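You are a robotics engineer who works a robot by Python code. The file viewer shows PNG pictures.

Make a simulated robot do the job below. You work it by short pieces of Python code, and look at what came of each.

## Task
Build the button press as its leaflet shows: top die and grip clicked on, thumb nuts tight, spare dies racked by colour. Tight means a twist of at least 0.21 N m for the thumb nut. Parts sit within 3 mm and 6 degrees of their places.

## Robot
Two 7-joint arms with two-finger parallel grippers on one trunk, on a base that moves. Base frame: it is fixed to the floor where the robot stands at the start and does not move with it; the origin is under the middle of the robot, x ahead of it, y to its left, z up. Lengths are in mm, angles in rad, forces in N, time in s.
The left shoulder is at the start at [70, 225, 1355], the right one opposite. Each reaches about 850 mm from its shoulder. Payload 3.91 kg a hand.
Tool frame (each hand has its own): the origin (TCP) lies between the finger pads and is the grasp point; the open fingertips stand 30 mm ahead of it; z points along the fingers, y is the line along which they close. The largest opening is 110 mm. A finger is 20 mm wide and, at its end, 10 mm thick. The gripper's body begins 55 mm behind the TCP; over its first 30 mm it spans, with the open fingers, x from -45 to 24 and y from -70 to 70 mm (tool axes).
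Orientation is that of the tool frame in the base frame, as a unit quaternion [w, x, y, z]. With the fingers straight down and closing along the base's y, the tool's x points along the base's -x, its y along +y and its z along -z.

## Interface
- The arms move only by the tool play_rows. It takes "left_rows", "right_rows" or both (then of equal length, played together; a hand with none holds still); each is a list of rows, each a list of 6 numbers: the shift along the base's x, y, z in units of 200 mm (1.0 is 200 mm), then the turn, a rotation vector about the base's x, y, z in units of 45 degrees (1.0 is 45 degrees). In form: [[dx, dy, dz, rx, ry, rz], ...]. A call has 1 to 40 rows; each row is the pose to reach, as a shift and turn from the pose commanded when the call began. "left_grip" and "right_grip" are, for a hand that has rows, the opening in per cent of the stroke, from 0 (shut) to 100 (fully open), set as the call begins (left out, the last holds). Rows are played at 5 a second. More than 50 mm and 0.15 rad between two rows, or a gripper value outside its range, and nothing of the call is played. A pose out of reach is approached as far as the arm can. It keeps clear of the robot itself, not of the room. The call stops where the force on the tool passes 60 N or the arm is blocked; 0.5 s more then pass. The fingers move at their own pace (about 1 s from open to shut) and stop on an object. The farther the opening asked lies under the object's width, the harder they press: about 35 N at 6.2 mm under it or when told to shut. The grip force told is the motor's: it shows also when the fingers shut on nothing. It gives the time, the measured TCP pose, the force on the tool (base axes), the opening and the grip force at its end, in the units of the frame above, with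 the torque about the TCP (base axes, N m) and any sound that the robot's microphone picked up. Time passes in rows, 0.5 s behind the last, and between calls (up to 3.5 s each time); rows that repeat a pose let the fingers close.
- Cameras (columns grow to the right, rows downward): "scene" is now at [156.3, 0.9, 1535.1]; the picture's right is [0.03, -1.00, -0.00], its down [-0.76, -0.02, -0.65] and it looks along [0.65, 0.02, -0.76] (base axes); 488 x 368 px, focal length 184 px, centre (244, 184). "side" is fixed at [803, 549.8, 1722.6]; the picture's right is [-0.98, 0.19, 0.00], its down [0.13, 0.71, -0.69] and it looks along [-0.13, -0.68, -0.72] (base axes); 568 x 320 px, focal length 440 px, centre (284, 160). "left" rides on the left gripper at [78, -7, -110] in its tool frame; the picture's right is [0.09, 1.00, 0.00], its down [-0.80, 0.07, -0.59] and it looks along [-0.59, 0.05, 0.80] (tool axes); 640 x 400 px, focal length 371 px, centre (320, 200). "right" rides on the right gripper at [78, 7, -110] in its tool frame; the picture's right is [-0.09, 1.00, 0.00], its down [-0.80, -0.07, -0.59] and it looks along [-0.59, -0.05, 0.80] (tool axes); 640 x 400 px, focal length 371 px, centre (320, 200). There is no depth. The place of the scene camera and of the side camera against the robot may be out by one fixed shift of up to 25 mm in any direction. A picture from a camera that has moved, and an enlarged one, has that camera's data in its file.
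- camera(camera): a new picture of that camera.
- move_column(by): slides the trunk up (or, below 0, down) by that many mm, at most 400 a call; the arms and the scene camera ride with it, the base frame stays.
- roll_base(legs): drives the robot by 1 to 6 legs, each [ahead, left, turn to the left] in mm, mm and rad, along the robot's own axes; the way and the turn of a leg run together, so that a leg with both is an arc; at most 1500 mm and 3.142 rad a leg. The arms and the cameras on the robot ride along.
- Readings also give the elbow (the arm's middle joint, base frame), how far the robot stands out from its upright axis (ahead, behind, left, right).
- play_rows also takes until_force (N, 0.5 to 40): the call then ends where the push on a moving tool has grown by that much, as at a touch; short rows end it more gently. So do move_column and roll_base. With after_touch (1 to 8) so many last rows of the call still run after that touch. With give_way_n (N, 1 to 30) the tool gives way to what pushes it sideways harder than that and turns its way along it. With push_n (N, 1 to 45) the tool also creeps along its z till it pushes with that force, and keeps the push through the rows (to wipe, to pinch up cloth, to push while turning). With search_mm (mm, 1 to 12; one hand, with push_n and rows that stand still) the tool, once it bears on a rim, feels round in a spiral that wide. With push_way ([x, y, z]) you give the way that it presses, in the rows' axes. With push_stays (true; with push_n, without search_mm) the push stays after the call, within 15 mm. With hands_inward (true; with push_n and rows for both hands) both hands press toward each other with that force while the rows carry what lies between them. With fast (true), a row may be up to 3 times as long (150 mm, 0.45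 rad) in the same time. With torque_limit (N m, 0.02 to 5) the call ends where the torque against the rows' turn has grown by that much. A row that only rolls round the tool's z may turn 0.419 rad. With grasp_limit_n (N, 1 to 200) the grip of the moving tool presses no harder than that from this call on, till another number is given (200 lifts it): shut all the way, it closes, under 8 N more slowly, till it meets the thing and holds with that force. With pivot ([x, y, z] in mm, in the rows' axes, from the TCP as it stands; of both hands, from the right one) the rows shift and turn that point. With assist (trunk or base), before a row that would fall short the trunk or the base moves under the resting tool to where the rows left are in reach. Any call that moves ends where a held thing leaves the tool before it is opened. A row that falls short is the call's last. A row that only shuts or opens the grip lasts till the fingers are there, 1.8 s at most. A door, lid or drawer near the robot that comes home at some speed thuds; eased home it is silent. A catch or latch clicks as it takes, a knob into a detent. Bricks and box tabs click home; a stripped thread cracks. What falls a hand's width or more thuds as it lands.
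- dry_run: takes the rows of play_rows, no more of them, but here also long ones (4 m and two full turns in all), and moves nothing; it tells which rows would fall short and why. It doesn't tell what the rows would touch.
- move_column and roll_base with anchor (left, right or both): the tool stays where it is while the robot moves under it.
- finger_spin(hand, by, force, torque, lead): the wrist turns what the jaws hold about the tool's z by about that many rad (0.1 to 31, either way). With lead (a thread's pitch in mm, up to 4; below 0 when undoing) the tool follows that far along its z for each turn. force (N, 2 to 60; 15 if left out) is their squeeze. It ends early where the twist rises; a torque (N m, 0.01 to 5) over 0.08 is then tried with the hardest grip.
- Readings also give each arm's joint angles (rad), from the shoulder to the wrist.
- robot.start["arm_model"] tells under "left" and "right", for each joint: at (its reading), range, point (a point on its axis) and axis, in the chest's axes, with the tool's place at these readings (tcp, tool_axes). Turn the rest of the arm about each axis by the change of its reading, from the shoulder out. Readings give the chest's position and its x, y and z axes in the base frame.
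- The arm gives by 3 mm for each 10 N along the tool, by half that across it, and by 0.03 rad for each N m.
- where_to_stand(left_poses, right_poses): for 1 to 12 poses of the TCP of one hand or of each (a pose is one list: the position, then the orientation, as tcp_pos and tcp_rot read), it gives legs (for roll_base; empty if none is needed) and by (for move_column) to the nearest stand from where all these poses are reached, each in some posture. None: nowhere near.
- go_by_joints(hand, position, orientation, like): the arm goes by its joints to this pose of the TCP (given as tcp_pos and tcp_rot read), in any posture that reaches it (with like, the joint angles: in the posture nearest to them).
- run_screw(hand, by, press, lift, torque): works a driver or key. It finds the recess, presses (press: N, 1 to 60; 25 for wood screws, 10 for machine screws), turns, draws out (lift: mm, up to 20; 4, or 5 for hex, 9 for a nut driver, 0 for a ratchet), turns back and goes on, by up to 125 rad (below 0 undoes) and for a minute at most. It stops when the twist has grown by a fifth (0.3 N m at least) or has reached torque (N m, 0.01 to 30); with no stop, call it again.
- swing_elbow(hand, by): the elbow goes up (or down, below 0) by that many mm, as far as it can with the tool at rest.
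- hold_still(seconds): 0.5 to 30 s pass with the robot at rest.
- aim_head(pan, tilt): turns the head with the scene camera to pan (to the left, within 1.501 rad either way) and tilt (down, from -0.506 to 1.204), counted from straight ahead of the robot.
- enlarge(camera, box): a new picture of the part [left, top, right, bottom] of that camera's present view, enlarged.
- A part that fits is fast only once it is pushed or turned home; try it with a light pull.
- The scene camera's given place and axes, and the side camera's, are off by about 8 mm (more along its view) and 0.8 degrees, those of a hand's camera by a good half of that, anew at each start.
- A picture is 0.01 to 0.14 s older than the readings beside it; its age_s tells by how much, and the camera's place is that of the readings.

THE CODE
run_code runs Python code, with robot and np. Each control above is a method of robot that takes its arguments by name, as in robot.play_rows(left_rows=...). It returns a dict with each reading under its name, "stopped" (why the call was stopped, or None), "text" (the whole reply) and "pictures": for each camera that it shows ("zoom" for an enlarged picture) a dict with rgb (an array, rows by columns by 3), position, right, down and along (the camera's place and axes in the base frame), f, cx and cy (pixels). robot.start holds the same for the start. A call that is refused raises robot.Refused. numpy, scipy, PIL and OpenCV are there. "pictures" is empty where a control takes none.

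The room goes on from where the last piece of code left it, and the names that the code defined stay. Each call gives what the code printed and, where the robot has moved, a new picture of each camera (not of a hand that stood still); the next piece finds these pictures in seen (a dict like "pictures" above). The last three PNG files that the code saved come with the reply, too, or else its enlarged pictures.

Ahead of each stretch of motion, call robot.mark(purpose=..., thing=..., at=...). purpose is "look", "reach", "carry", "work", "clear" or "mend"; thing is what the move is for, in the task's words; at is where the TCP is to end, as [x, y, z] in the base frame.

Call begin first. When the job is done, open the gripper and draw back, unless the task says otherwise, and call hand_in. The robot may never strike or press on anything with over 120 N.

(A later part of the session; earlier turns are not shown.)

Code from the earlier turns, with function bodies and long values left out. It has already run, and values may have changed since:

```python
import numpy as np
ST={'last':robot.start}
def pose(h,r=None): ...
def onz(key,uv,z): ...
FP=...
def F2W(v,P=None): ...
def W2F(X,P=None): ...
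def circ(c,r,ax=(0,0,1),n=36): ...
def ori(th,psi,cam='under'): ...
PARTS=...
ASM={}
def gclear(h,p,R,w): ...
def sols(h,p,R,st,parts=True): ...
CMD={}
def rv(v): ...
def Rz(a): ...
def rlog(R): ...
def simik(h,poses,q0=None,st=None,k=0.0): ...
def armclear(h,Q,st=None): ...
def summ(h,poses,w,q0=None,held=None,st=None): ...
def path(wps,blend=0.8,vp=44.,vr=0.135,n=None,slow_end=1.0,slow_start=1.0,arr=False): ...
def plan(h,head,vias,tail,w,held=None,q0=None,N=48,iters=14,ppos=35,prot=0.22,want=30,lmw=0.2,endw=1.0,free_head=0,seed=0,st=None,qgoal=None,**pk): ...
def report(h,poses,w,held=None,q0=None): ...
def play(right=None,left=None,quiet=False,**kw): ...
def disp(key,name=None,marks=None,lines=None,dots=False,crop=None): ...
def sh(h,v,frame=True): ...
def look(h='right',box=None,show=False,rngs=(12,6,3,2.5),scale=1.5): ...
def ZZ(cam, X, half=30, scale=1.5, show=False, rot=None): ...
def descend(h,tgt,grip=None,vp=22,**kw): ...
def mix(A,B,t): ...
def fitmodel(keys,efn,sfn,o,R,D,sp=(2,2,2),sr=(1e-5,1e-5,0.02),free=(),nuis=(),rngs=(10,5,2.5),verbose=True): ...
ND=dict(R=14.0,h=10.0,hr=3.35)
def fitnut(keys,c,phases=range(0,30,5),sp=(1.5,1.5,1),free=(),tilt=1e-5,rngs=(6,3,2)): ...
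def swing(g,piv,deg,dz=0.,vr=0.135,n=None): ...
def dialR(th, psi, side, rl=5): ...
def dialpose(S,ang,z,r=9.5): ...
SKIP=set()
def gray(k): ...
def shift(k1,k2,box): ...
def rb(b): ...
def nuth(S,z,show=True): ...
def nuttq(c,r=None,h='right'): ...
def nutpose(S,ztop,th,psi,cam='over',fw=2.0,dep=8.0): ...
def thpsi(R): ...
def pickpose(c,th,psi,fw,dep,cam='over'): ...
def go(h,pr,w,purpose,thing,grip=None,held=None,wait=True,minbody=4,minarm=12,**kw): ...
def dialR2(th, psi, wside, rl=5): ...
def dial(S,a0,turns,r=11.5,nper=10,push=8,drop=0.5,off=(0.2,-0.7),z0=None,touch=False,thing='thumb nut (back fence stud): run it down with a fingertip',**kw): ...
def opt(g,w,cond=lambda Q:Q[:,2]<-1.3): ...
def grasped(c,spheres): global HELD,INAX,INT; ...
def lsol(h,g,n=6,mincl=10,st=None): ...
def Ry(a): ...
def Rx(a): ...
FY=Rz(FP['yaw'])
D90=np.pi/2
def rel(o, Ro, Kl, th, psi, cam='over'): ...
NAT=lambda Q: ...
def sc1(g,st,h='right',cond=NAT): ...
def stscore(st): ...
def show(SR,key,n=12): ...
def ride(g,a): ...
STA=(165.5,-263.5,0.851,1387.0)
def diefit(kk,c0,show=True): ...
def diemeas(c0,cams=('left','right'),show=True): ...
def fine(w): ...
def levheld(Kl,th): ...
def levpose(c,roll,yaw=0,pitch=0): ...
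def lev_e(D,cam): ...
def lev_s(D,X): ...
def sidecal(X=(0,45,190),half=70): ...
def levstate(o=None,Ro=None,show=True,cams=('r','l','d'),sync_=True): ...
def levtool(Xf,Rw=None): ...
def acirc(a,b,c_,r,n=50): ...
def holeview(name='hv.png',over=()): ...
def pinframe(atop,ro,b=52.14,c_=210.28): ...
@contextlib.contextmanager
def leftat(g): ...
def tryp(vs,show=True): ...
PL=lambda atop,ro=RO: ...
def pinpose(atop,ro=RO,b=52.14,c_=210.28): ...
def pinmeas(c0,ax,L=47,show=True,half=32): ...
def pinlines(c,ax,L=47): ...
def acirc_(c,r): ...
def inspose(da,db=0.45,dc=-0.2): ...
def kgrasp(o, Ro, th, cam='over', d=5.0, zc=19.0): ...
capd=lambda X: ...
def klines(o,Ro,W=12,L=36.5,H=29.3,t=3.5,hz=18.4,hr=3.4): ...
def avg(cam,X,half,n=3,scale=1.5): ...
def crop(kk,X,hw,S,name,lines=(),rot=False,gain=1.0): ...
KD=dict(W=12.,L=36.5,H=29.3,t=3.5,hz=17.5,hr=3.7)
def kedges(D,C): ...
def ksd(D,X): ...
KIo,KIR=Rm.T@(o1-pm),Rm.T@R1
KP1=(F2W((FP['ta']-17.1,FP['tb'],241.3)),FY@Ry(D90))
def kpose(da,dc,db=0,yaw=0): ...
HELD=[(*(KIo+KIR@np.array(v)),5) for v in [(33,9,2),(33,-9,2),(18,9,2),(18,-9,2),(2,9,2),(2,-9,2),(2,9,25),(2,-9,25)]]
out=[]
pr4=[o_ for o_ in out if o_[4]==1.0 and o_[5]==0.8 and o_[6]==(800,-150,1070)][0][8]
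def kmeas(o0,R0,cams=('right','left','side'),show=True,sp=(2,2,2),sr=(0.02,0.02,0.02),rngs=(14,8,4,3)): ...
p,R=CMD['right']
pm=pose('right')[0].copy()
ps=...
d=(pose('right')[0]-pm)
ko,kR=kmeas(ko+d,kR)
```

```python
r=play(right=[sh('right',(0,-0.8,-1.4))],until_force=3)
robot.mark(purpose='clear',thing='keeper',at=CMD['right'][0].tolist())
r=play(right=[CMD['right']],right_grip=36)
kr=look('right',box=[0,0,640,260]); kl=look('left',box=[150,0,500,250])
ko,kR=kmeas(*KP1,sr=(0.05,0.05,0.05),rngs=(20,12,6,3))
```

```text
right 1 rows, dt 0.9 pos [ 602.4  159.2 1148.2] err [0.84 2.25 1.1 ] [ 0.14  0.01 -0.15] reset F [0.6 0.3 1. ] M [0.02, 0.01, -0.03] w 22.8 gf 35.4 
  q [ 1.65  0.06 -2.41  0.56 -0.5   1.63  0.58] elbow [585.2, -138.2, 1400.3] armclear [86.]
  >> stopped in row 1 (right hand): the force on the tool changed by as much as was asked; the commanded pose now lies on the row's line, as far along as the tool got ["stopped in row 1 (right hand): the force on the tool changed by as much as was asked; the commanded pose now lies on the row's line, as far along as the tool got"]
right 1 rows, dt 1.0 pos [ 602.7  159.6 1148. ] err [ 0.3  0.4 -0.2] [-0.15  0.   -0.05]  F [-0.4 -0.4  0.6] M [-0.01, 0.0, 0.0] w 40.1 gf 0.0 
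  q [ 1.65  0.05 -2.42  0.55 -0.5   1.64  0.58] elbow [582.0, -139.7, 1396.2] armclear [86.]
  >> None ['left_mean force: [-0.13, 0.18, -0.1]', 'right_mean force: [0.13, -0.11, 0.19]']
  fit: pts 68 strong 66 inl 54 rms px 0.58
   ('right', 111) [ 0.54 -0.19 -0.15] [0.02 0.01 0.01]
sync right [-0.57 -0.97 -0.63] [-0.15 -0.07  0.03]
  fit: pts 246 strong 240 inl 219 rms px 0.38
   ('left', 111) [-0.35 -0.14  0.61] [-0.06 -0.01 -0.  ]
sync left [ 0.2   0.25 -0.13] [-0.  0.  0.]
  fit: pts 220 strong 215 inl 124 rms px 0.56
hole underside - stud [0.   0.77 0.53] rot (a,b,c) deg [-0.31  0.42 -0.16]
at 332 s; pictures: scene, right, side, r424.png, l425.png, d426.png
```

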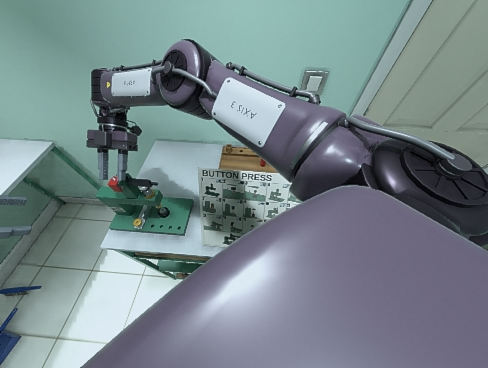

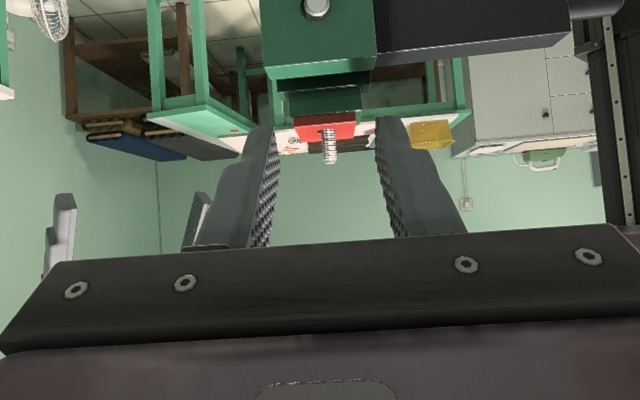

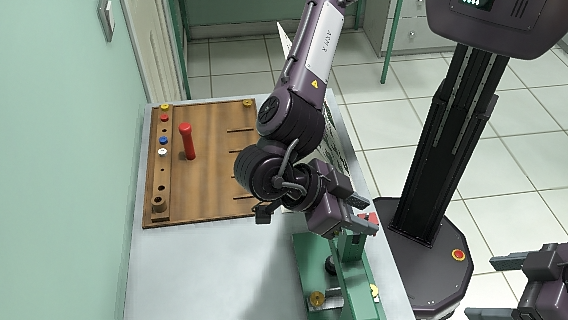

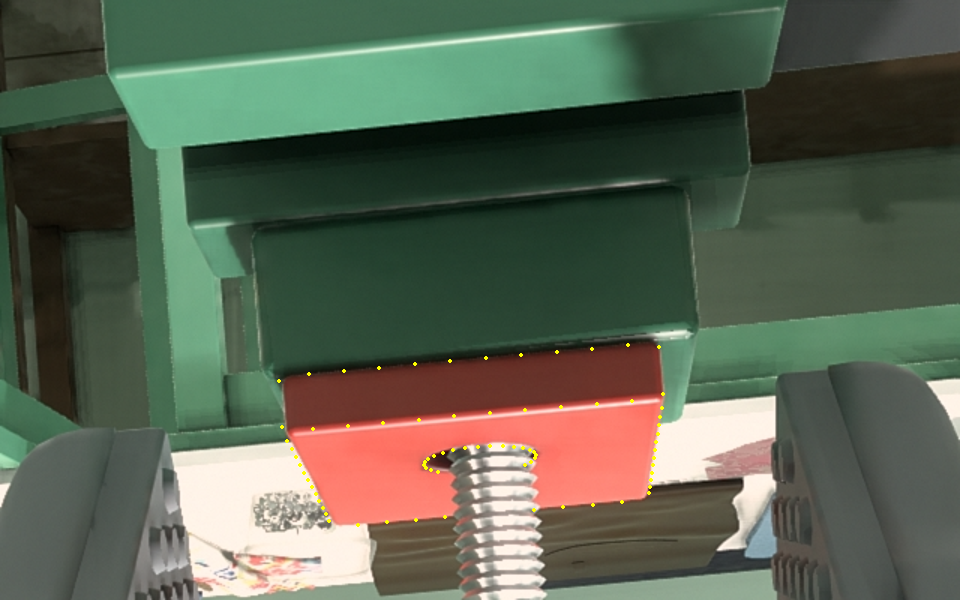

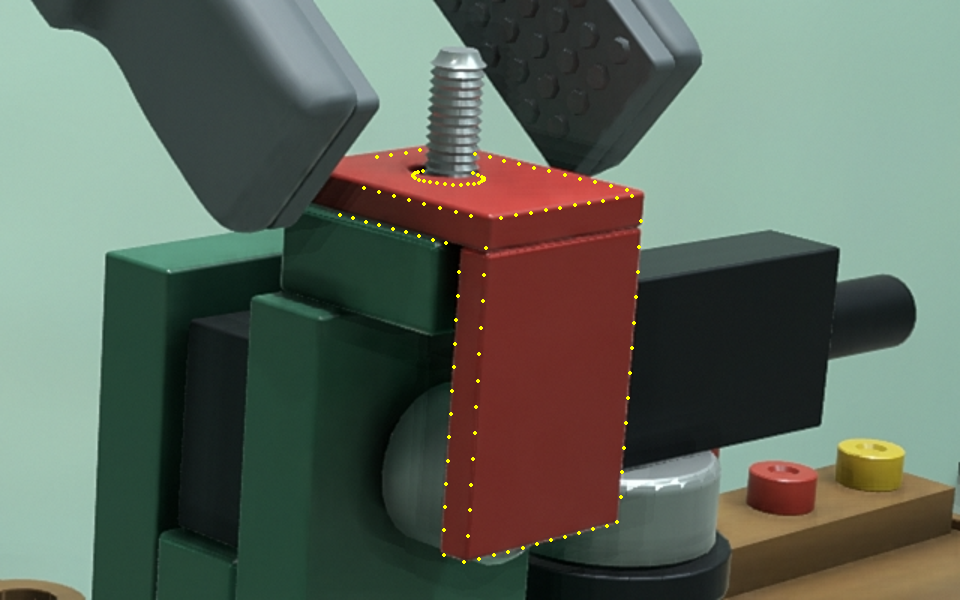

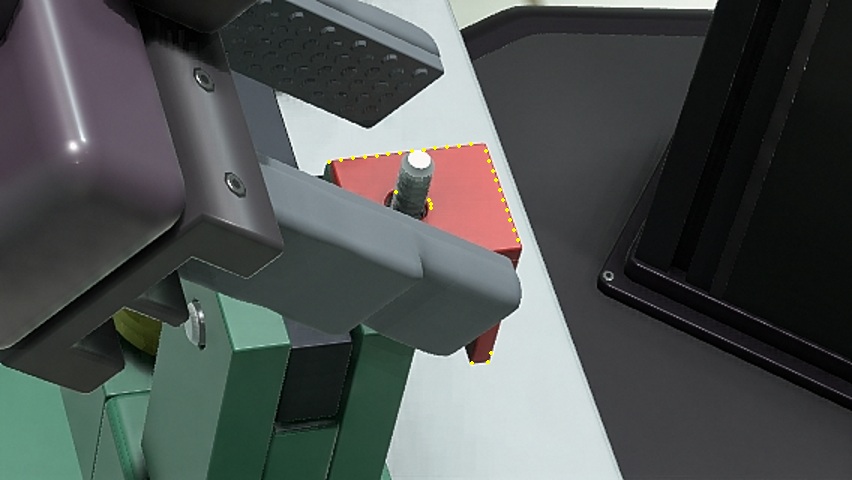

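```python
ASM['keeper']=[(-35.5,41.2,238),(-6.4,65.1,241.8)]; ASM['keeper2']=[(-35.5,41.2,205.4),(-32,65.1,241.8)]
kn=ZZ('left',F2W((-54,75,20)),25,1.5); disp(kn)
kn=ZZ('side',np.r_[PARTS['nut3'][:2],876],45,1.5); disp(kn,lines=[circ(np.r_[PARTS['nut3'][:2],884],13.9)]+[np.array([(702.4,-420,875),(702.4,-500,875),(780,-500,875)])])
```

```text
at 332 s; pictures: l427.png, d428.png
```

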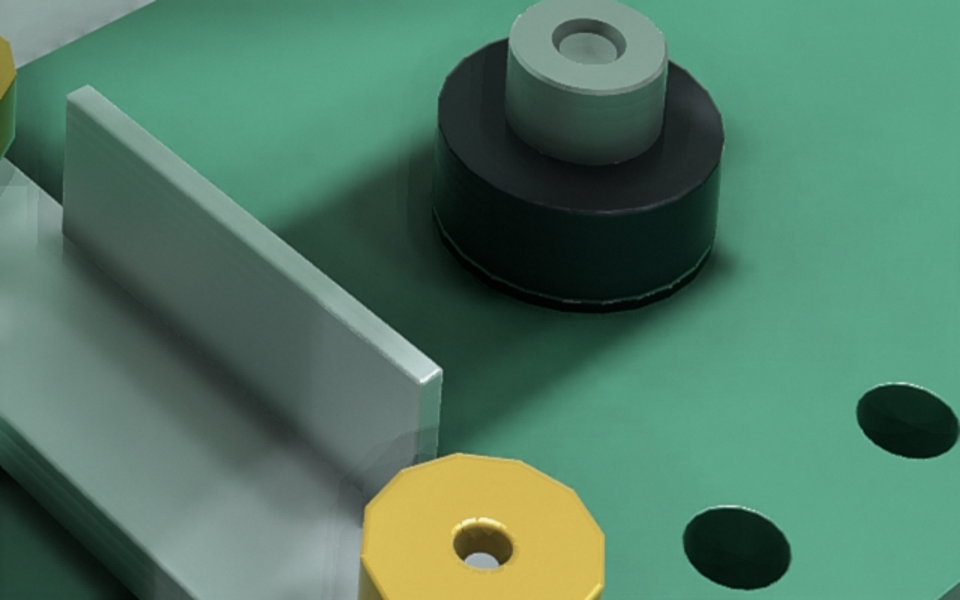

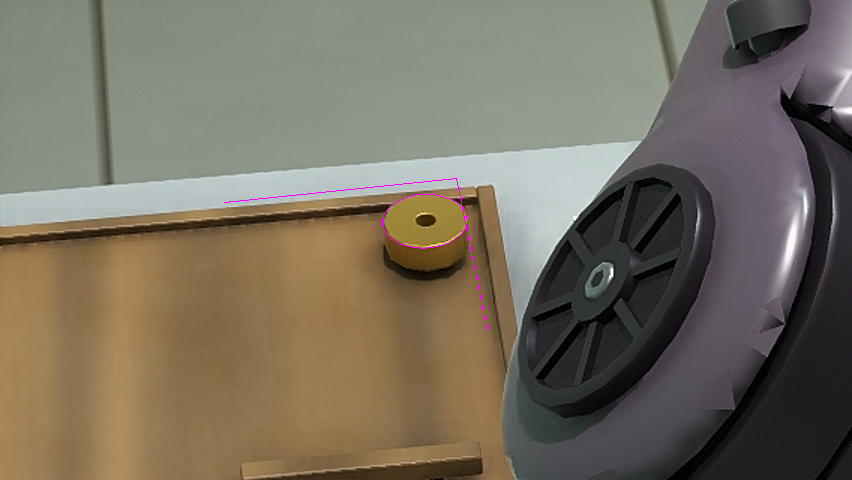

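```python
N3=np.r_[PARTS['nut3'][:2],884.6]; SKIP.add('nut3')
def vert(X,psi,dep=9): R=ori(0.0,psi,'over'); return (np.array(X,float)+[0,0,30-dep],R)
TS=F2W((FP['ta'],FP['tb'],0))
for psi in range(-180,180,30):
    out=[]
    for g_,w in ((vert(N3,psi,8),40),(vert(TS+[0,0,262],psi,12),36)):
        b,f=gclear('right',*g_,w); Q,cl,lm,pw=sols('right',*g_,STA)
        if len(Q):
            i=np.argmax(np.minimum(cl,150*lm)); out.append('b%.0f f%.1f c%.0f l%.2f %s'%(b.min(),f.min(),cl[i],lm[i],Q[i].round(1)))
        else: out.append('-')
    print(psi,' | '.join(out))
print(vert(N3,0)[1]); SKIP.clear()
```

```text
-180 b29 f4.3 c43 l0.43 [ 1.3  1.8 -2.1  1.7 -0.7 -0.   2.3] | b79 f9.6 c170 l0.25 [ 2.  -0.  -2.3  1.1 -1.1  0.7 -2.8]
-150 b31 f1.6 c44 l0.37 [ 1.3  1.8 -2.2  1.7 -0.7 -0.   1.8] | b79 f8.2 c170 l0.15 [ 1.9  0.  -2.1  1.  -1.3  0.6  2.9]
-120 b33 f1.6 c44 l0.32 [ 1.4  1.8 -2.2  1.7 -0.7 -0.1  1.2] | b79 f8.2 c170 l0.31 [ 2.  -0.  -2.3  1.  -1.1  0.7  2.5]
-90 b39 f1.6 c43 l0.47 [ 1.2  1.8 -2.1  1.7 -0.7 -0.   0.8] | b79 f8.2 c170 l0.30 [ 2.  -0.  -2.2  1.  -1.2  0.7  1.9]
-60 b41 f1.6 c43 l0.48 [ 1.2  1.8 -2.1  1.7 -0.7 -0.   0.2] | b79 f8.2 c170 l0.28 [ 2.  -0.  -2.2  1.  -1.2  0.7  1.4]
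-30 b42 f1.6 c43 l0.42 [ 1.3  1.8 -2.1  1.7 -0.7 -0.  -0.3] | b79 f8.2 c170 l0.28 [ 2.  -0.  -2.3  1.1 -1.1  0.7  0.9]
0 b43 f4.3 c43 l0.37 [ 1.3  1.8 -2.2  1.7 -0.7 -0.1 -0.8] | b79 f9.6 c170 l0.29 [ 2.  -0.  -2.3  1.1 -1.1  0.7  0.4]
30 b31 f1.6 c44 l0.31 [ 1.4  1.8 -2.3  1.7 -0.7 -0.1 -1.4] | b79 f8.2 c170 l0.31 [ 2.  -0.  -2.3  1.  -1.1  0.7 -0.2]
60 b33 f1.6 c43 l0.46 [ 1.2  1.8 -2.1  1.7 -0.7 -0.  -1.9] | b79 f8.2 c170 l0.30 [ 2.  -0.  -2.2  1.  -1.2  0.7 -0.7]
90 b39 f1.6 c43 l0.44 [ 1.2  1.8 -2.1  1.7 -0.7 -0.  -2.4] | b79 f8.2 c170 l0.28 [ 1.9 -0.  -2.2  1.  -1.2  0.6 -1.2]
120 b35 f1.6 c42 l0.30 [ 1.4  0.4  2.3  1.7  0.9 -0.2 -1.7] | b79 f8.2 c171 l0.29 [ 2.  -0.  -2.3  1.1 -1.1  0.7 -1.7]
150 b6 f1.6 c42 l0.29 [ 1.5  0.4  2.3  1.7  0.9 -0.2 -2.3] | b79 f8.2 c170 l0.30 [ 2.  -0.  -2.3  1.1 -1.1  0.7 -2.3]
[[ 1.  0.  0.]
 [ 0. -1.  0.]
 [ 0.  0. -1.]]
at 332 s; pictures: none, as the robot has not moved
```

```python
g=CMD['right']; NH=vert(N3+[0,0,20],0,8); b1=(g[0]-g[1][:,2]*30+[0,0,8],g[1])
res=[]
for sd_,(P1,P2) in enumerate([((720,60,1200),(770,-300,1090)),((740,0,1180),(760,-380,1060))]):
    vs=[(np.array(P1,float),mix(g[1],NH[1],0.4)),(np.array(P2,float),mix(g[1],NH[1],0.9))]
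    pr=plan('right',[g,b1],vs,[(NH[0]+[6,0,45],NH[1]),NH],40,iters=18,ppos=25,prot=0.2,lmw=0.12,seed=sd_,slow_end=1.6,slow_start=1.6); res.append(pr)
    report('right',pr,40)
    Q,e=simik('right',pr); ac=armclear('right',Q)[0]
    for (p_,R_),q,a_ in list(zip(pr,Q,ac))[::2]+[(pr[-1],Q[-1],ac[-1])]: print(p_.round(),thpsi(R_),q.round(2),[round(float(x.min()),1) for x in gclear('right',p_,R_,40)],round(a_))
```

```text
cost 14.3 {'n': 21, 'err': 0.0, 'arm': 41, 'at': 20, 'lm': 0.11, 'j': 3, 'lat': 0, 'dq': 0.25, 'qend': array([ 1.44,  1.85, -2.19,  1.73, -0.83, -0.07, -0.87]), 'el': array([ 556., -603., 1385.])}
body[leaf,frame,parts,room] [ 43.  77.  97. 112.] fing [49.  9. 15. 28.]
[ 610.  158. 1157.] (51, -180) [ 1.6   0.02 -2.45  0.42 -0.44  1.73  0.63] [76.8, 9.1] 81
[ 644.  126. 1164.] (52, 170) [ 1.69  0.23 -2.34  0.68 -0.6   1.56  0.49] [107.4, 29.4] 70
[ 682.   66. 1145.] (57, 153) [ 1.65  0.64 -2.07  1.03 -0.71  1.23  0.38] [91.2, 49.7] 71
[ 719.    4. 1125.] (63, 137) [ 1.48  0.99 -1.85  1.24 -0.61  1.06  0.4 ] [70.8, 65.9] 76
[ 737.  -74. 1101.] (59, 129) [ 1.46  1.23 -1.87  1.42 -0.59  0.94  0.28] [75.3, 64.9] 67
[ 735. -156. 1077.] (47, 126) [ 1.6   1.43 -1.99  1.59 -0.79  0.73 -0.  ] [75.0, 71.5] 56
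[ 733. -238. 1054.] (35, 120) [ 1.65  1.64 -2.01  1.73 -0.94  0.48 -0.26] [65.5, 80.6] 65
[ 730. -319. 1029.] (24, 109) [ 1.62  1.84 -1.99  1.83 -1.    0.25 -0.5 ] [61.0, 74.8] 69
[ 726. -398.  999.] (12, 108) [ 1.53  1.91 -1.99  1.83 -1.04  0.08 -0.72] [60.6, 74.0] 67
[ 721. -467.  962.] (0, 111) [ 1.45  1.92 -2.06  1.79 -0.97 -0.08 -0.89] [49.2, 49.0] 51
[ 716. -468.  927.] (0, 0) [ 1.44  1.85 -2.19  1.73 -0.83 -0.07 -0.87] [43.0, 14.6] 41
[ 716. -468.  927.] (0, 0) [ 1.44  1.85 -2.19  1.73 -0.83 -0.07 -0.87] [43.0, 14.6] 41
cost 14.2 {'n': 21, 'err': 0.0, 'arm': 41, 'at': 20, 'lm': 0.11, 'j': 3, 'lat': 0, 'dq': 0.25, 'qend': array([ 1.44,  1.85, -2.2 ,  1.73, -0.83, -0.08, -0.87]), 'el': array([ 555., -603., 1385.])}
body[leaf,frame,parts,room] [ 43.  77.  97. 112.] fing [40.  9. 15. 28.]
[ 610.  158. 1157.] (51, -180) [ 1.6   0.02 -2.45  0.42 -0.44  1.73  0.63] [76.6, 9.0] 81
[ 640.  126. 1162.] (53, 171) [ 1.68  0.23 -2.34  0.67 -0.6   1.57  0.49] [102.9, 26.6] 68
[ 670.   66. 1140.] (59, 155) [ 1.62  0.63 -2.05  1.02 -0.71  1.26  0.38] [83.3, 38.9] 69
[ 700.    0. 1115.] (65, 141) [ 1.43  0.98 -1.82  1.25 -0.62  1.09  0.39] [53.9, 50.3] 73
[ 710.  -77. 1086.] (57, 136) [ 1.48  1.2  -1.91  1.44 -0.66  0.94  0.23] [54.9, 48.4] 70
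[ 712. -155. 1056.] (44, 132) [ 1.6   1.38 -2.03  1.61 -0.81  0.7  -0.  ] [54.7, 44.0] 55
[ 713. -233. 1027.] (32, 125) [ 1.63  1.58 -2.07  1.75 -0.91  0.43 -0.22] [55.8, 66.7] 67
[ 715. -312.  998.] (21, 109) [ 1.6   1.79 -2.09  1.86 -0.91  0.17 -0.43] [52.7, 61.1] 58
[ 719. -393.  980.] (11, 100) [ 1.53  1.9  -2.06  1.85 -0.95  0.02 -0.68] [53.1, 62.5] 56
[ 721. -466.  962.] (0, 103) [ 1.45  1.92 -2.07  1.79 -0.97 -0.08 -0.89] [48.8, 48.4] 50
[ 716. -468.  927.] (0, 0) [ 1.44  1.85 -2.2   1.73 -0.83 -0.08 -0.87] [43.0, 14.6] 41
[ 716. -468.  927.] (0, 0) [ 1.44  1.85 -2.2   1.73 -0.83 -0.08 -0.87] [43.0, 14.6] 41
at 332 s; pictures: none, as the robot has not moved
```

```python
r=go('right',res[0],40,'reach','thumb nut')
kn=ZZ('right',N3,30,1.5); sidecal(); kd=ZZ('side',N3,40,1.5)
SKIP.add('nut3'); o,ph,D_,Rn=fitnut([kn],N3,sp=(3,3,0.01),rngs=(24,12,6,3)); SKIP.clear(); print(o,ph)
disp(kn,dots=True); disp(kd,lines=[circ(o,13.9)])
```

```text
body[leaf,frame,parts,room] [ 43.  77.  97. 112.] fing [49.  9. 15. 28.]
right 21 rows, dt 5.1 pos [ 715.3 -467.8  929.1] err [-1.08  0.46  2.5 ] [0.34 0.23 0.  ]  F [ 0.6  0.3 -0.4] M [0.05, -0.01, 0.01] w 40.1 gf 0.1 
  q [ 1.41  1.86 -2.17  1.76 -0.82 -0.08 -0.87] elbow [552.9, -607.2, 1385.3] armclear [36.]
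  posture off plan by 0.03
  fit: pts 164 strong 161 inl 146 rms px 0.47
   ('side', 0) [ 0.3  -0.07 -0.14] [ 0.04 -0.03 -0.01]
[ 716.73 -469.17  884.6 ] 8.4562636083378
at 337 s; pictures: scene, right, side, r429.png, d431.png
```

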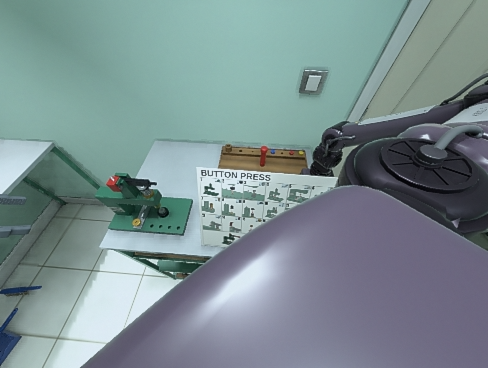

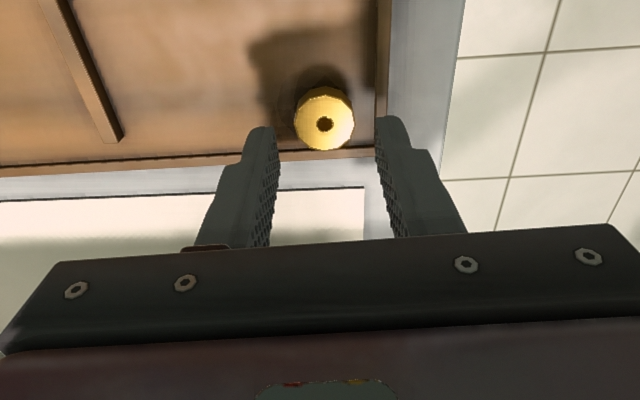

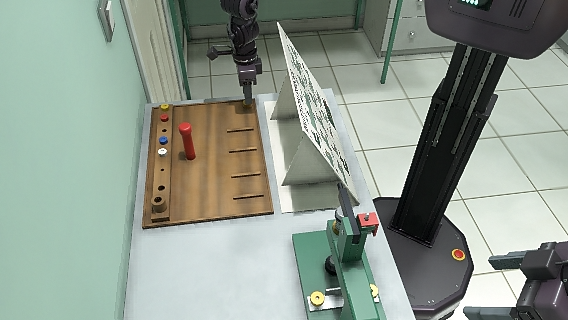

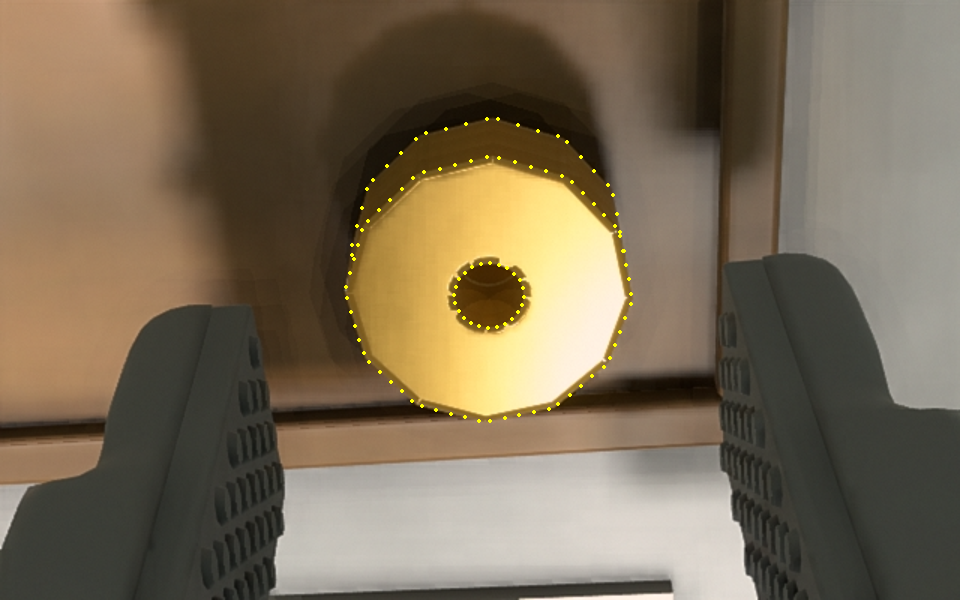

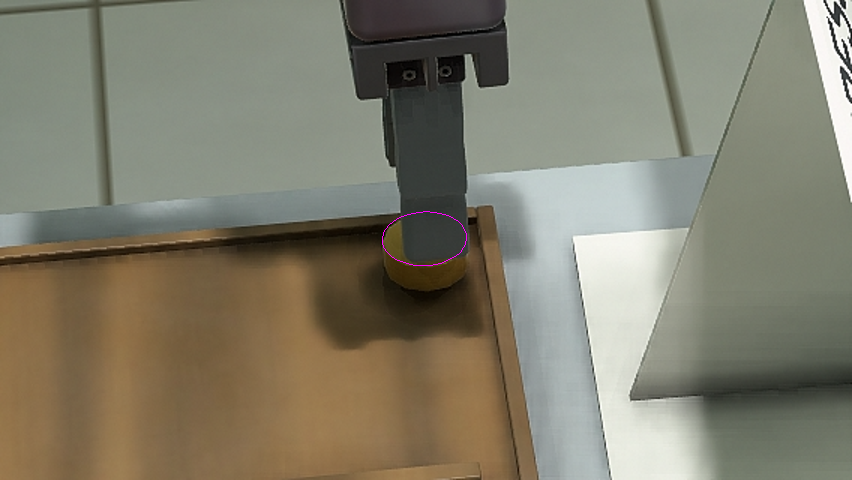

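```python
print(ND)
for z in (871,873,875,877):
    print(z,'right cam outer',onz(kn,(600,451),z).round(1),'inner',onz(kn,(600,408),z).round(1),'side rim',onz(kn,(722,200),z).round(1),onz(kn,(781,200),z).round(1),'| side cam outer',onz(kd,(497,240),z).round(1),'inner',onz(kd,(483,240),z).round(1),onz(kd,(300,230),z).round(1))
print('floor line',onz(kn,(600,385),868.6))
```

```text
{'R': 13.9, 'h': np.float64(10.108374479911255), 'hr': 3.35}
871 right cam outer [ 690.6 -479.5  871. ] inner [ 696.  -479.8  871. ] side rim [ 718.7 -493.2  871. ] [ 718.2 -499.1  871. ] | side cam outer [ 691.6 -481.2  871. ] inner [ 696.2 -481.9  871. ] [ 755.9 -497.2  871. ]
873 right cam outer [ 691.7 -479.5  873. ] inner [ 697.1 -479.7  873. ] side rim [ 719.6 -493.   873. ] [ 719.  -498.8  873. ] | side cam outer [ 691.9 -478.7  873. ] inner [ 696.5 -479.5  873. ] [ 756.  -494.7  873. ]
875 right cam outer [ 692.9 -479.4  875. ] inner [ 698.2 -479.6  875. ] side rim [ 720.4 -492.7  875. ] [ 719.9 -498.5  875. ] | side cam outer [ 692.1 -476.3  875. ] inner [ 696.7 -477.   875. ] [ 756.1 -492.2  875. ]
877 right cam outer [ 694.1 -479.3  877. ] inner [ 699.3 -479.6  877. ] side rim [ 721.2 -492.5  877. ] [ 720.7 -498.2  877. ] | side cam outer [ 692.4 -473.8  877. ] inner [ 696.9 -474.6  877. ] [ 756.2 -489.7  877. ]
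floor line [ 697.53 -479.98  868.6 ]
at 337 s; pictures: none, as the robot has not moved
```

```python
NG=vert(o,ph,8.3); pm,Rm=pose('right'); p,R=CMD['right']
tgt=(NG[0]-(pm-p)*[0.6,0.6,0.5],rv(-0.5*rlog(Rm@R.T))@NG[1])
robot.mark(purpose='reach',thing='thumb nut',at=NG[0].tolist())
r=descend('right',tgt,vp=12)
kn=ZZ('right',N3,24,1.5); SKIP.add('nut3'); o,ph,D_,Rn=fitnut([kn],o,sp=(3,3,0.01),rngs=(24,12,6,3)); SKIP.clear(); pm,Rm=pose('right'); print(o,ph,(o-pm)@Rm,Rm[:,2])
disp(kn,dots=True)
```

```text
right 4 rows, dt 1.2 pos [ 717.4 -468.5  904.7] err [ 0.08  0.92 -0.47] [-0.1   0.31  0.38]  F [-0.8  0.   0.6] M [-0.01, 0.02, 0.04] w 40.1 gf 0.0 
  q [ 1.35  1.77 -2.22  1.7  -0.7  -0.06 -0.98] elbow [575.6, -589.2, 1388.7] armclear [38.]
[ 717.2  -469.02  884.6 ] 8.811931953342611 [-0.19  0.41 20.1 ] [-0. -0. -1.]
at 338 s; pictures: scene, right, side, r432.png
```

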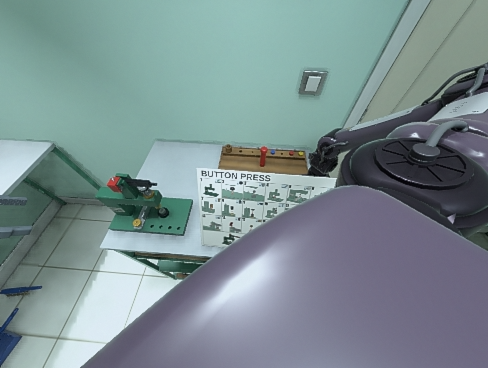

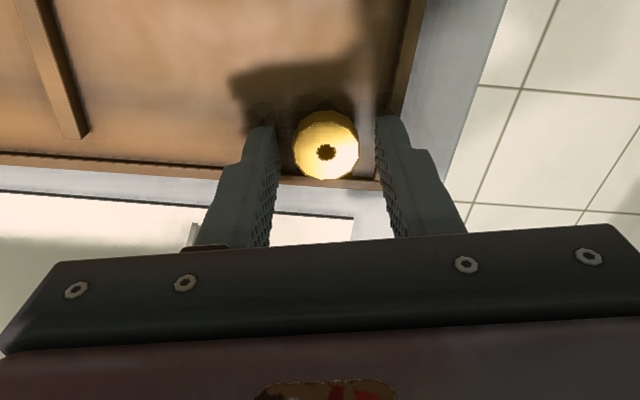

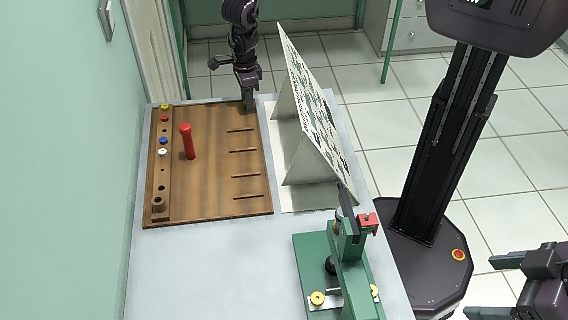

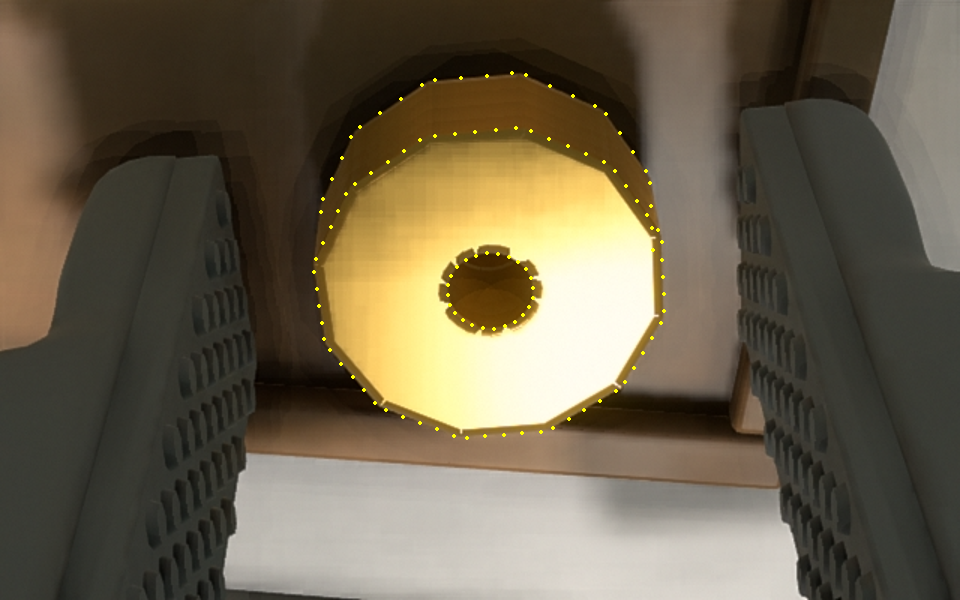

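```python
r=play(right=[CMD['right']],right_grip=0)
PARTS.pop('nut3')
kn=ZZ('right',N3,24,1.5); o,ph,D_,Rn=fitnut([kn],o,sp=(3,3,0.01),rngs=(24,12,6,3)); pm,Rm=pose('right'); NI=(o-pm)@Rm; print(o,ph,NI)
HELD=[(0,0,26,12),(0,0,31,6)]
g=CMD['right']; up=(g[0]+[4,0,45],g[1])
def ntop(c_,psi): R=ori(0.0,psi,'over'); return (TS+[0,0,c_]-R@[NI[0],0,NI[2]],R)
res=[]
for psi in (20,45):
    hov=ntop(254.8+16+5,psi); pre=ntop(254.8+16+45,psi)
    vs=[(np.array([740,-300,1040.]),ori(20,100,'over')@np.eye(3) if False else rv([0.25,0,0])@mix(g[1],hov[1],0.3)),(np.array([720,10,1190.]),rv([0.35,0,0])@mix(g[1],hov[1],0.7))]
    pr=plan('right',[g,up],vs,[pre,hov],27,held=HELD,iters=18,ppos=25,prot=0.2,lmw=0.15,slow_end=1.8,slow_start=1.6); res.append(pr)
    report('right',pr,27,HELD)
    Q,e=simik('right',pr); ac=armclear('right',Q)[0]
    for (p_,R_),q,a_ in list(zip(pr,Q,ac))[::2]+[(pr[-1],Q[-1],ac[-1])]: print(p_.round(),thpsi(R_),q.round(2),[round(float(x.min()),1) for x in gclear('right',p_,R_,27)],round(a_))
```

```text
right 1 rows, dt 0.7 pos [ 715.  -468.1  904.1] err [-2.33  1.22 -1.03] [ 0.06 -0.19  0.32]  F [-0.7 -0.4 -0.3] M [0.02, -0.02, -0.01] w 27.1 gf 34.8 
  q [ 1.35  1.77 -2.22  1.71 -0.7  -0.07 -0.98] elbow [573.6, -591.9, 1389.8] armclear [36.]
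  >> None ['left_mean force: [-0.18, 0.12, 0.04]', 'right_mean force: [-0.04, 0.2, -0.02]']
[ 717.53 -468.75  884.6 ] 8.470909360670523 [ 2.32  0.98 19.51]
cost 14.0 {'n': 23, 'err': 0.0, 'arm': 44, 'at': 0, 'lm': 0.26, 'j': 5, 'lat': 20, 'dq': 0.21, 'qend': array([ 1.99, -0.02, -2.25,  1.06, -1.17,  0.7 ,  0.01]), 'el': array([ 546., -136., 1499.])}
body[leaf,frame,parts,room] [ 45.  95.  96. 103.] fing [44. 15. 13. 19.] held [47.  3. 11. 11.]
[ 718. -469.  917.] (0, -61) [ 1.36  1.8  -2.17  1.71 -0.77 -0.06 -1.  ] [45.1, 12.6] 44
[ 724. -442.  959.] (7, 97) [ 1.41  1.9  -2.06  1.78 -0.87  0.03 -1.01] [53.1, 53.2] 54
[ 732. -382.  981.] (22, 96) [ 1.49  1.92 -2.07  1.78 -0.78  0.23 -0.97] [65.4, 72.8] 67
[ 739. -322. 1003.] (37, 95) [ 1.58  1.91 -2.15  1.78 -0.61  0.41 -0.87] [70.7, 87.4] 68
[ 746. -252. 1029.] (51, 95) [ 1.7   1.84 -2.29  1.77 -0.38  0.53 -0.71] [73.4, 94.9] 57
[ 743. -171. 1062.] (49, 104) [ 1.77  1.63 -2.25  1.78 -0.47  0.49 -0.54] [68.0, 92.7] 56
[ 737.  -89. 1095.] (44, 115) [ 1.82  1.34 -2.19  1.68 -0.59  0.54 -0.35] [69.4, 78.5] 63
[ 730.   -8. 1128.] (41, 128) [ 1.83  1.01 -2.14  1.47 -0.69  0.69 -0.23] [82.7, 83.0] 88
[ 689.   59. 1161.] (29, 134) [ 1.92  0.71 -2.14  1.4  -0.85  0.66 -0.12] [96.4, 72.1] 84
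[ 633.  110. 1191.] (14, 136) [ 2.01  0.38 -2.15  1.31 -1.04  0.63 -0.01] [121.4, 45.3] 128
[ 584.  154. 1211.] (1, 137) [ 2.05 -0.01 -2.24  1.06 -1.2   0.75 -0.02] [126.7, 43.6] 215
code101:3: RuntimeWarning: invalid value encountered in arccos
  z=Rz(-FP['yaw'])@R[:,2]; return round(np.degrees(np.arccos(-z[2]))),round(np.degrees(np.arctan2(z[1],z[0])))
Traceback (most recent call last):
  File "code255", line 14, in <module>
    for (p_,R_),q,a_ in list(zip(pr,Q,ac))[::2]+[(pr[-1],Q[-1],ac[-1])]: print(p_.round(),thpsi(R_),q.round(2),[round(float(x.min()),1) for x in gclear('right',p_,R_,27)],round(a_))
                                                                                          ~~~~~^^^^
  File "code101", line 3, in thpsi
    z=Rz(-FP['yaw'])@R[:,2]; return round(np.degrees(np.arccos(-z[2]))),round(np.degrees(np.arctan2(z[1],z[0])))
                                    ~~~~~^^^^^^^^^^^^^^^^^^^^^^^^^^^^^^
ValueError: cannot convert float NaN to integer
at 339 s; pictures: scene, right, side, 892_zoom.png
```

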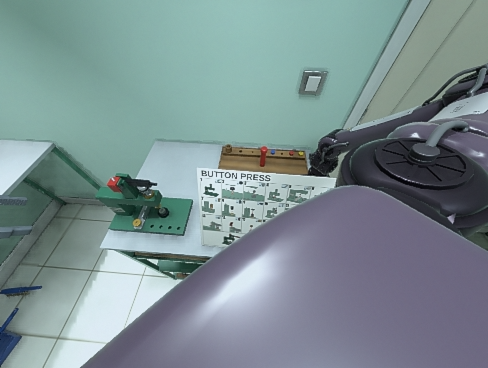

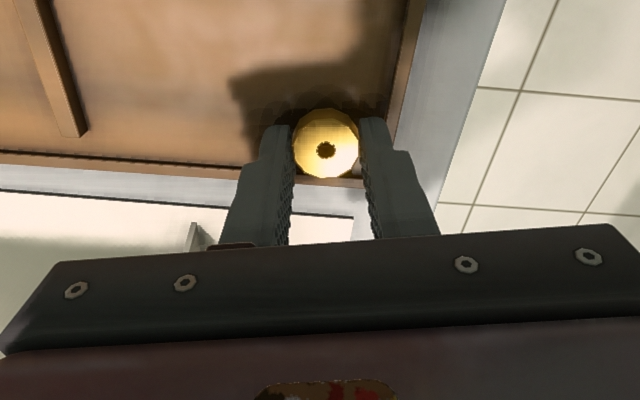

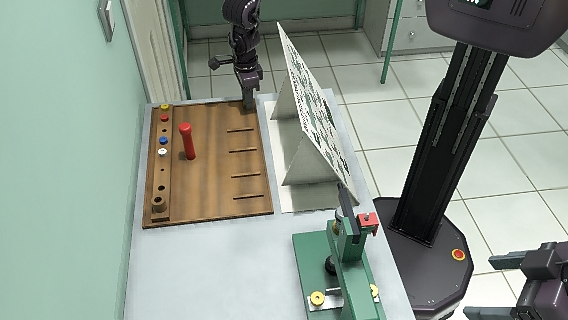

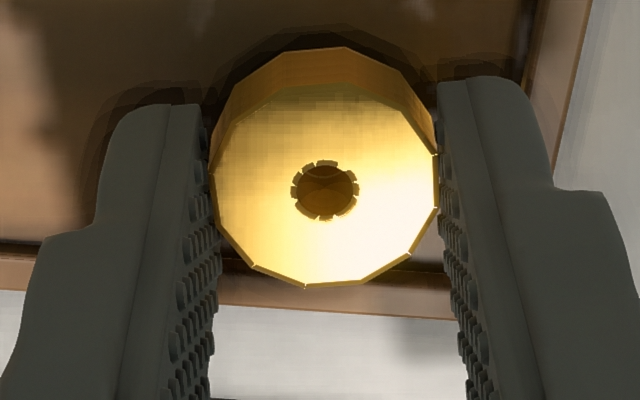

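```python
def thpsi(R):
    z=Rz(-FP['yaw'])@R[:,2]; return round(np.degrees(np.arccos(np.clip(-z[2],-1,1)))),round(np.degrees(np.arctan2(z[1],z[0])))
def show(pr,w,held=None,q0=None,step=2):
    report('right',pr,w,held); Q,e=simik('right',pr,q0); ac=armclear('right',Q)[0]
    for (p_,R_),q,a_ in list(zip(pr,Q,ac))[::step]+[(pr[-1],Q[-1],ac[-1])]: print(p_.round(),thpsi(R_),q.round(2),[round(float(x.min()),1) for x in gclear('right',p_,R_,w)],round(a_))
NI[0]=1.5
hov=ntop(254.8+16+5,20); pre=ntop(254.8+16+45,20)
for t1,t2 in ((0,0),(0.15,0.15),(0.3,0.25),(0.45,0.35)):
    vs=[(np.array([750,-300,1060.]),rv([t1,0,0])@mix(g[1],hov[1],0.3)),(np.array([735,0,1190.]),rv([t2,-t2*0.5*-1,0])@mix(g[1],hov[1],0.7))]
    pr=path([g,up]+vs+[pre,hov],slow_end=1.8,slow_start=1.6); print(t1,summ('right',pr,27)); report('right',pr,27,HELD)
```

```text
0 {'n': 22, 'err': 0.0, 'arm': 44, 'at': 0, 'lm': 0.0, 'j': 5, 'lat': 8, 'dq': 0.14, 'qend': array([ 1.86,  0.02, -1.99,  0.94, -1.41,  0.48, -0.17]), 'el': array([ 560., -133., 1467.])}
body[leaf,frame,parts,room] [ 45.  95.  96. 102.] fing [44. 15. 12. 18.] held [46.  3. 11. 10.]
0.15 {'n': 22, 'err': 0.0, 'arm': 44, 'at': 0, 'lm': 0.0, 'j': 5, 'lat': 12, 'dq': 0.17, 'qend': array([ 1.86,  0.02, -1.99,  0.94, -1.41,  0.48, -0.17]), 'el': array([ 560., -133., 1466.])}
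body[leaf,frame,parts,room] [ 45.  95.  96. 102.] fing [44. 15. 12. 18.] held [46.  3. 11. 10.]
0.3 {'n': 22, 'err': 0.0, 'arm': 44, 'at': 0, 'lm': 0.0, 'j': 5, 'lat': 16, 'dq': 0.19, 'qend': array([ 1.86,  0.02, -1.99,  0.94, -1.41,  0.48, -0.17]), 'el': array([ 560., -133., 1466.])}
body[leaf,frame,parts,room] [ 45.  95.  96. 102.] fing [44. 15. 12. 18.] held [46.  3. 11. 10.]
0.45 {'n': 22, 'err': 0.0, 'arm': 44, 'at': 0, 'lm': 0.0, 'j': 5, 'lat': 17, 'dq': 0.21, 'qend': array([ 1.86,  0.02, -1.99,  0.94, -1.41,  0.48, -0.17]), 'el': array([ 560., -133., 1466.])}
body[leaf,frame,parts,room] [ 45.  95.  96. 102.] fing [44. 15. 12. 18.] held [46.  3. 11. 10.]
at 339 s; pictures: none, as the robot has not moved
```

```python
pr=path([g,up]+ST['vias']+[pre,hov],slow_end=1.8,slow_start=1.6); print(summ('right',pr,27))
r=go('right',pr,27,'carry','thumb nut',held=HELD)
kr=look('right',box=[0,0,640,260],show=True); kl=look('left',box=[150,0,500,250]); sidecal()
p,R=CMD['right']; c0=p+R@NI
ks=[ZZ('right',c0,24,1.5),ZZ('left',c0-[0,0,14],24,1.5),ZZ('side',c0-[0,0,14],24,1.5)]
o,ph,D_,Rn=fitnut(ks,c0,sp=(2,2,2),tilt=0.01,rngs=(16,8,4,3)); print('nut top - stud',W2F(o)-[FP['ta'],FP['tb'],254.8],'axis',np.degrees(Rn[:,2]@FY)[:2],'in tool',(o-p)@R)
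for kk in ks[1:]: disp(kk,dots=True)
```

```text
{'n': 23, 'err': 0.0, 'arm': 44, 'at': 0, 'lm': 0.27, 'j': 5, 'lat': 20, 'dq': 0.21, 'qend': array([ 1.99, -0.02, -2.25,  1.05, -1.17,  0.7 ,  0.  ]), 'el': array([ 546., -136., 1499.])}
body[leaf,frame,parts,room] [ 45.  95.  96. 103.] fing [44. 15. 13. 19.] held [47.  3. 11. 11.]
right 23 rows, dt 5.8 pos [ 582.2  155.3 1179.5] err [-0.33 -1.61  0.81] [-0.07 -0.25  0.17]  F [-0.7  0.4 -0.9] M [0.0, 0.01, 0.02] w 27.1 gf 35.3 
  q [ 1.98  0.01 -2.18  1.09 -1.22  0.63 -0.01] elbow [559.5, -140.9, 1498.9] armclear [186.]
  posture off plan by 0.07
  fit: pts 157 strong 150 inl 134 rms px 0.54
   ('right', 115) [-0.29 -0.36 -0.28] [ 0.01 -0.02 -0.02]
sync right [ 0.55 -1.38  0.13] [-0.02 -0.2   0.1 ]
  fit: pts 234 strong 228 inl 218 rms px 0.36
   ('left', 115) [0.21 0.18 0.82] [-0.1   0.02 -0.04]
sync left [-0.21  0.28 -0.51] [-0.07 -0.08 -0.03]
  fit: pts 161 strong 155 inl 145 rms px 0.47
   ('side', 0) [ 0.63 -0.23 -0.34] [ 0.03 -0.05 -0.01]
nut top - stud [-0.09 -1.76 18.44] axis [-0.15 -0.19] in tool [ 0.73 -0.06 22.29]
at 344 s; pictures: scene, right, side, r434.png, l438.png, d439.png
```

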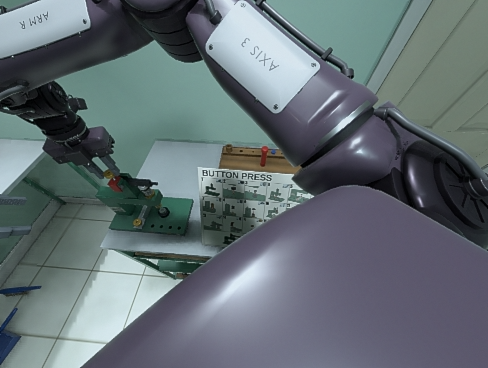

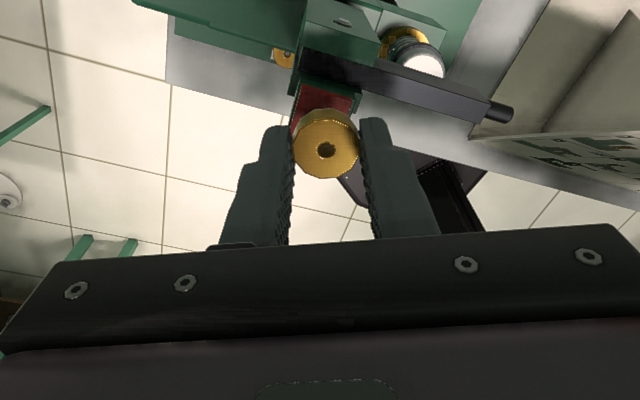

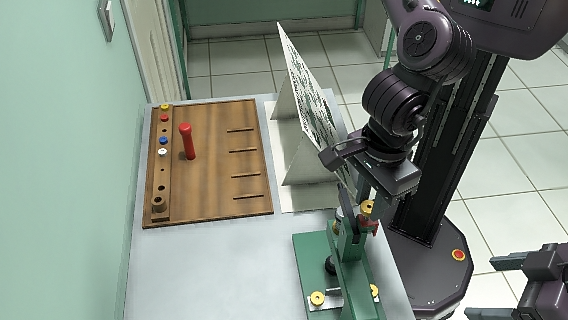

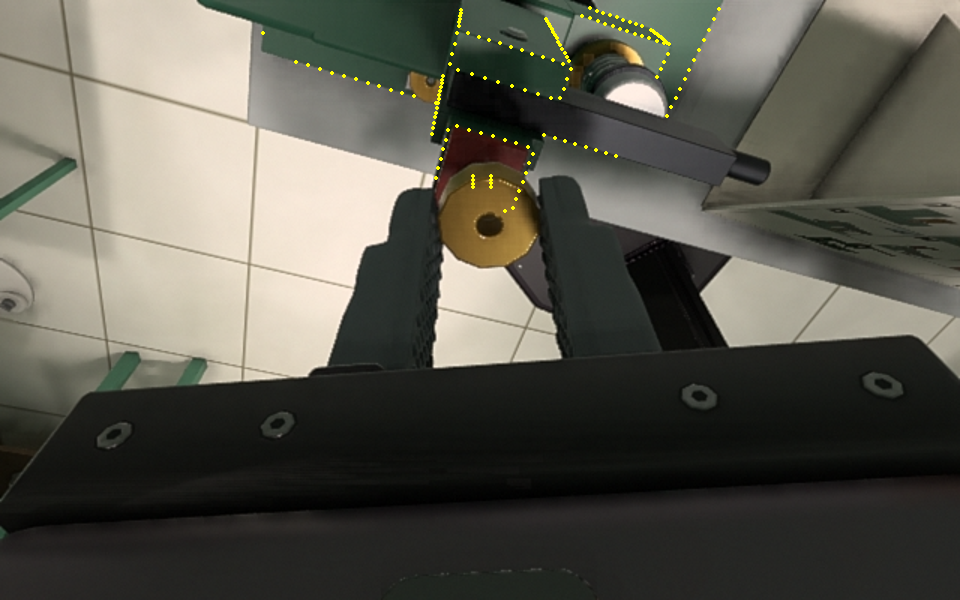

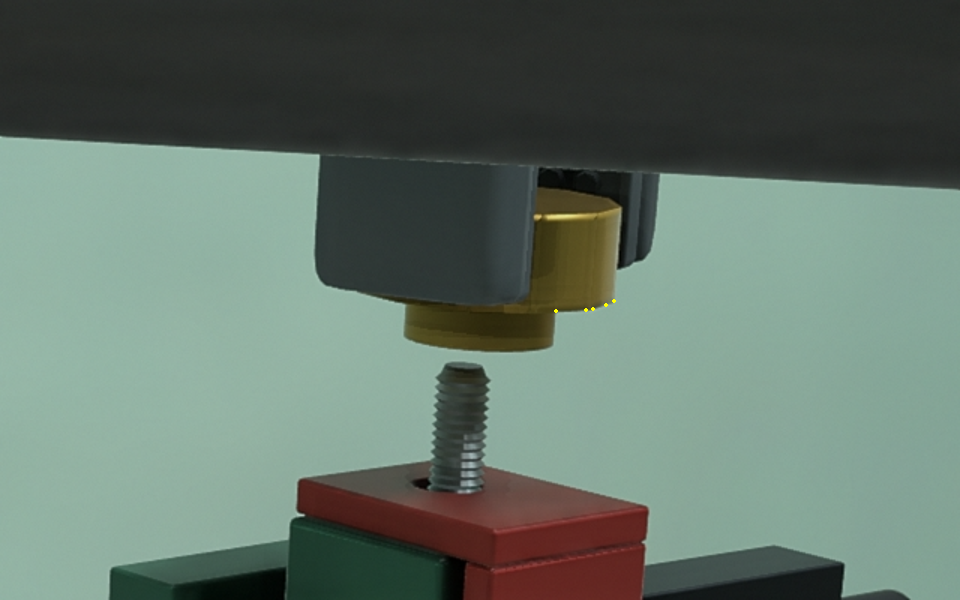

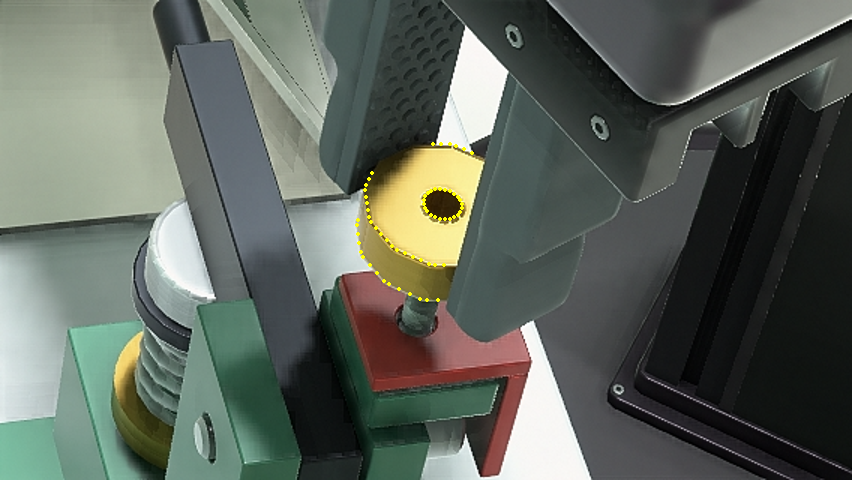

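```python
pm=pose('right')[0].copy()
ps=[sh('right',v) for v in [(0.3,2.0,-0.3),(0.3,2.1,-1.5),(0.3,2.0,-3.5),(0.3,1.9,-6),(0.3,1.9,-8.5),(0.3,1.9,-11),(0.3,1.9,-12.5)]]
robot.mark(purpose='carry',thing='thumb nut',at=ps[-1][0].tolist())
r=play(right=ps,until_force=6); d=(pose('right')[0]-pm); print('went',d@FY)
def nmeas(o0,show=True):
    kr=look('right',box=[0,0,640,260]); kl=look('left',box=[150,0,500,250])
    ks=[ZZ('right',o0,24,1.5),ZZ('left',o0-[0,0,14],24,1.5),ZZ('side',o0-[0,0,14],24,1.5)]
    o,ph,D_,Rn=fitnut(ks,o0,sp=(2,2,2),tilt=0.01,rngs=(16,8,4,3)); p,R=CMD['right']
    print('nut top',W2F(o)-[FP['ta'],FP['tb'],0],'phase',round(ph,1),'axis',np.degrees(Rn[:,2]@FY)[:2],'in tool',(o-p)@R,'tool axis',np.degrees(R[:,2]@FY)[:2])
    if show:
        for kk in ks[1:]: disp(kk,dots=True)
    return o
o=nmeas(o+d)
```

```text
right 7 rows, dt 2.1 pos [ 582.8  158.2 1166.8] err [-0.6   0.93  0.39] [-0.16 -0.03  0.02]  F [ 1.1 -0.8  2. ] M [-0.01, 0.02, 0.0] w 27.1 gf 35.4 
  q [ 1.96  0.   -2.18  1.07 -1.21  0.61 -0.01] elbow [556.3, -136.9, 1490.0] armclear [174.]
went [  0.52   2.92 -12.7 ]
  fit: pts 149 strong 138 inl 124 rms px 0.49
   ('right', 116) [ 0.69 -0.49 -0.26] [ 0.01  0.   -0.  ]
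sync right [-0.   -0.13  0.24] [-0.06  0.02  0.  ]
  fit: pts 230 strong 221 inl 211 rms px 0.35
   ('left', 116) [0.13 0.27 0.72] [-0.09  0.01 -0.03]
sync left [-0.32 -0.11  0.3 ] [ 0.01 -0.   -0.01]
nut top [  0.2    0.05 260.94] phase 19.5 axis [-0.28 -0.38] in tool [ 0.76 -0.02 22.37] tool axis [ 0.23 -0.11]
at 347 s; pictures: scene, right, side, l443.png, d444.png
```

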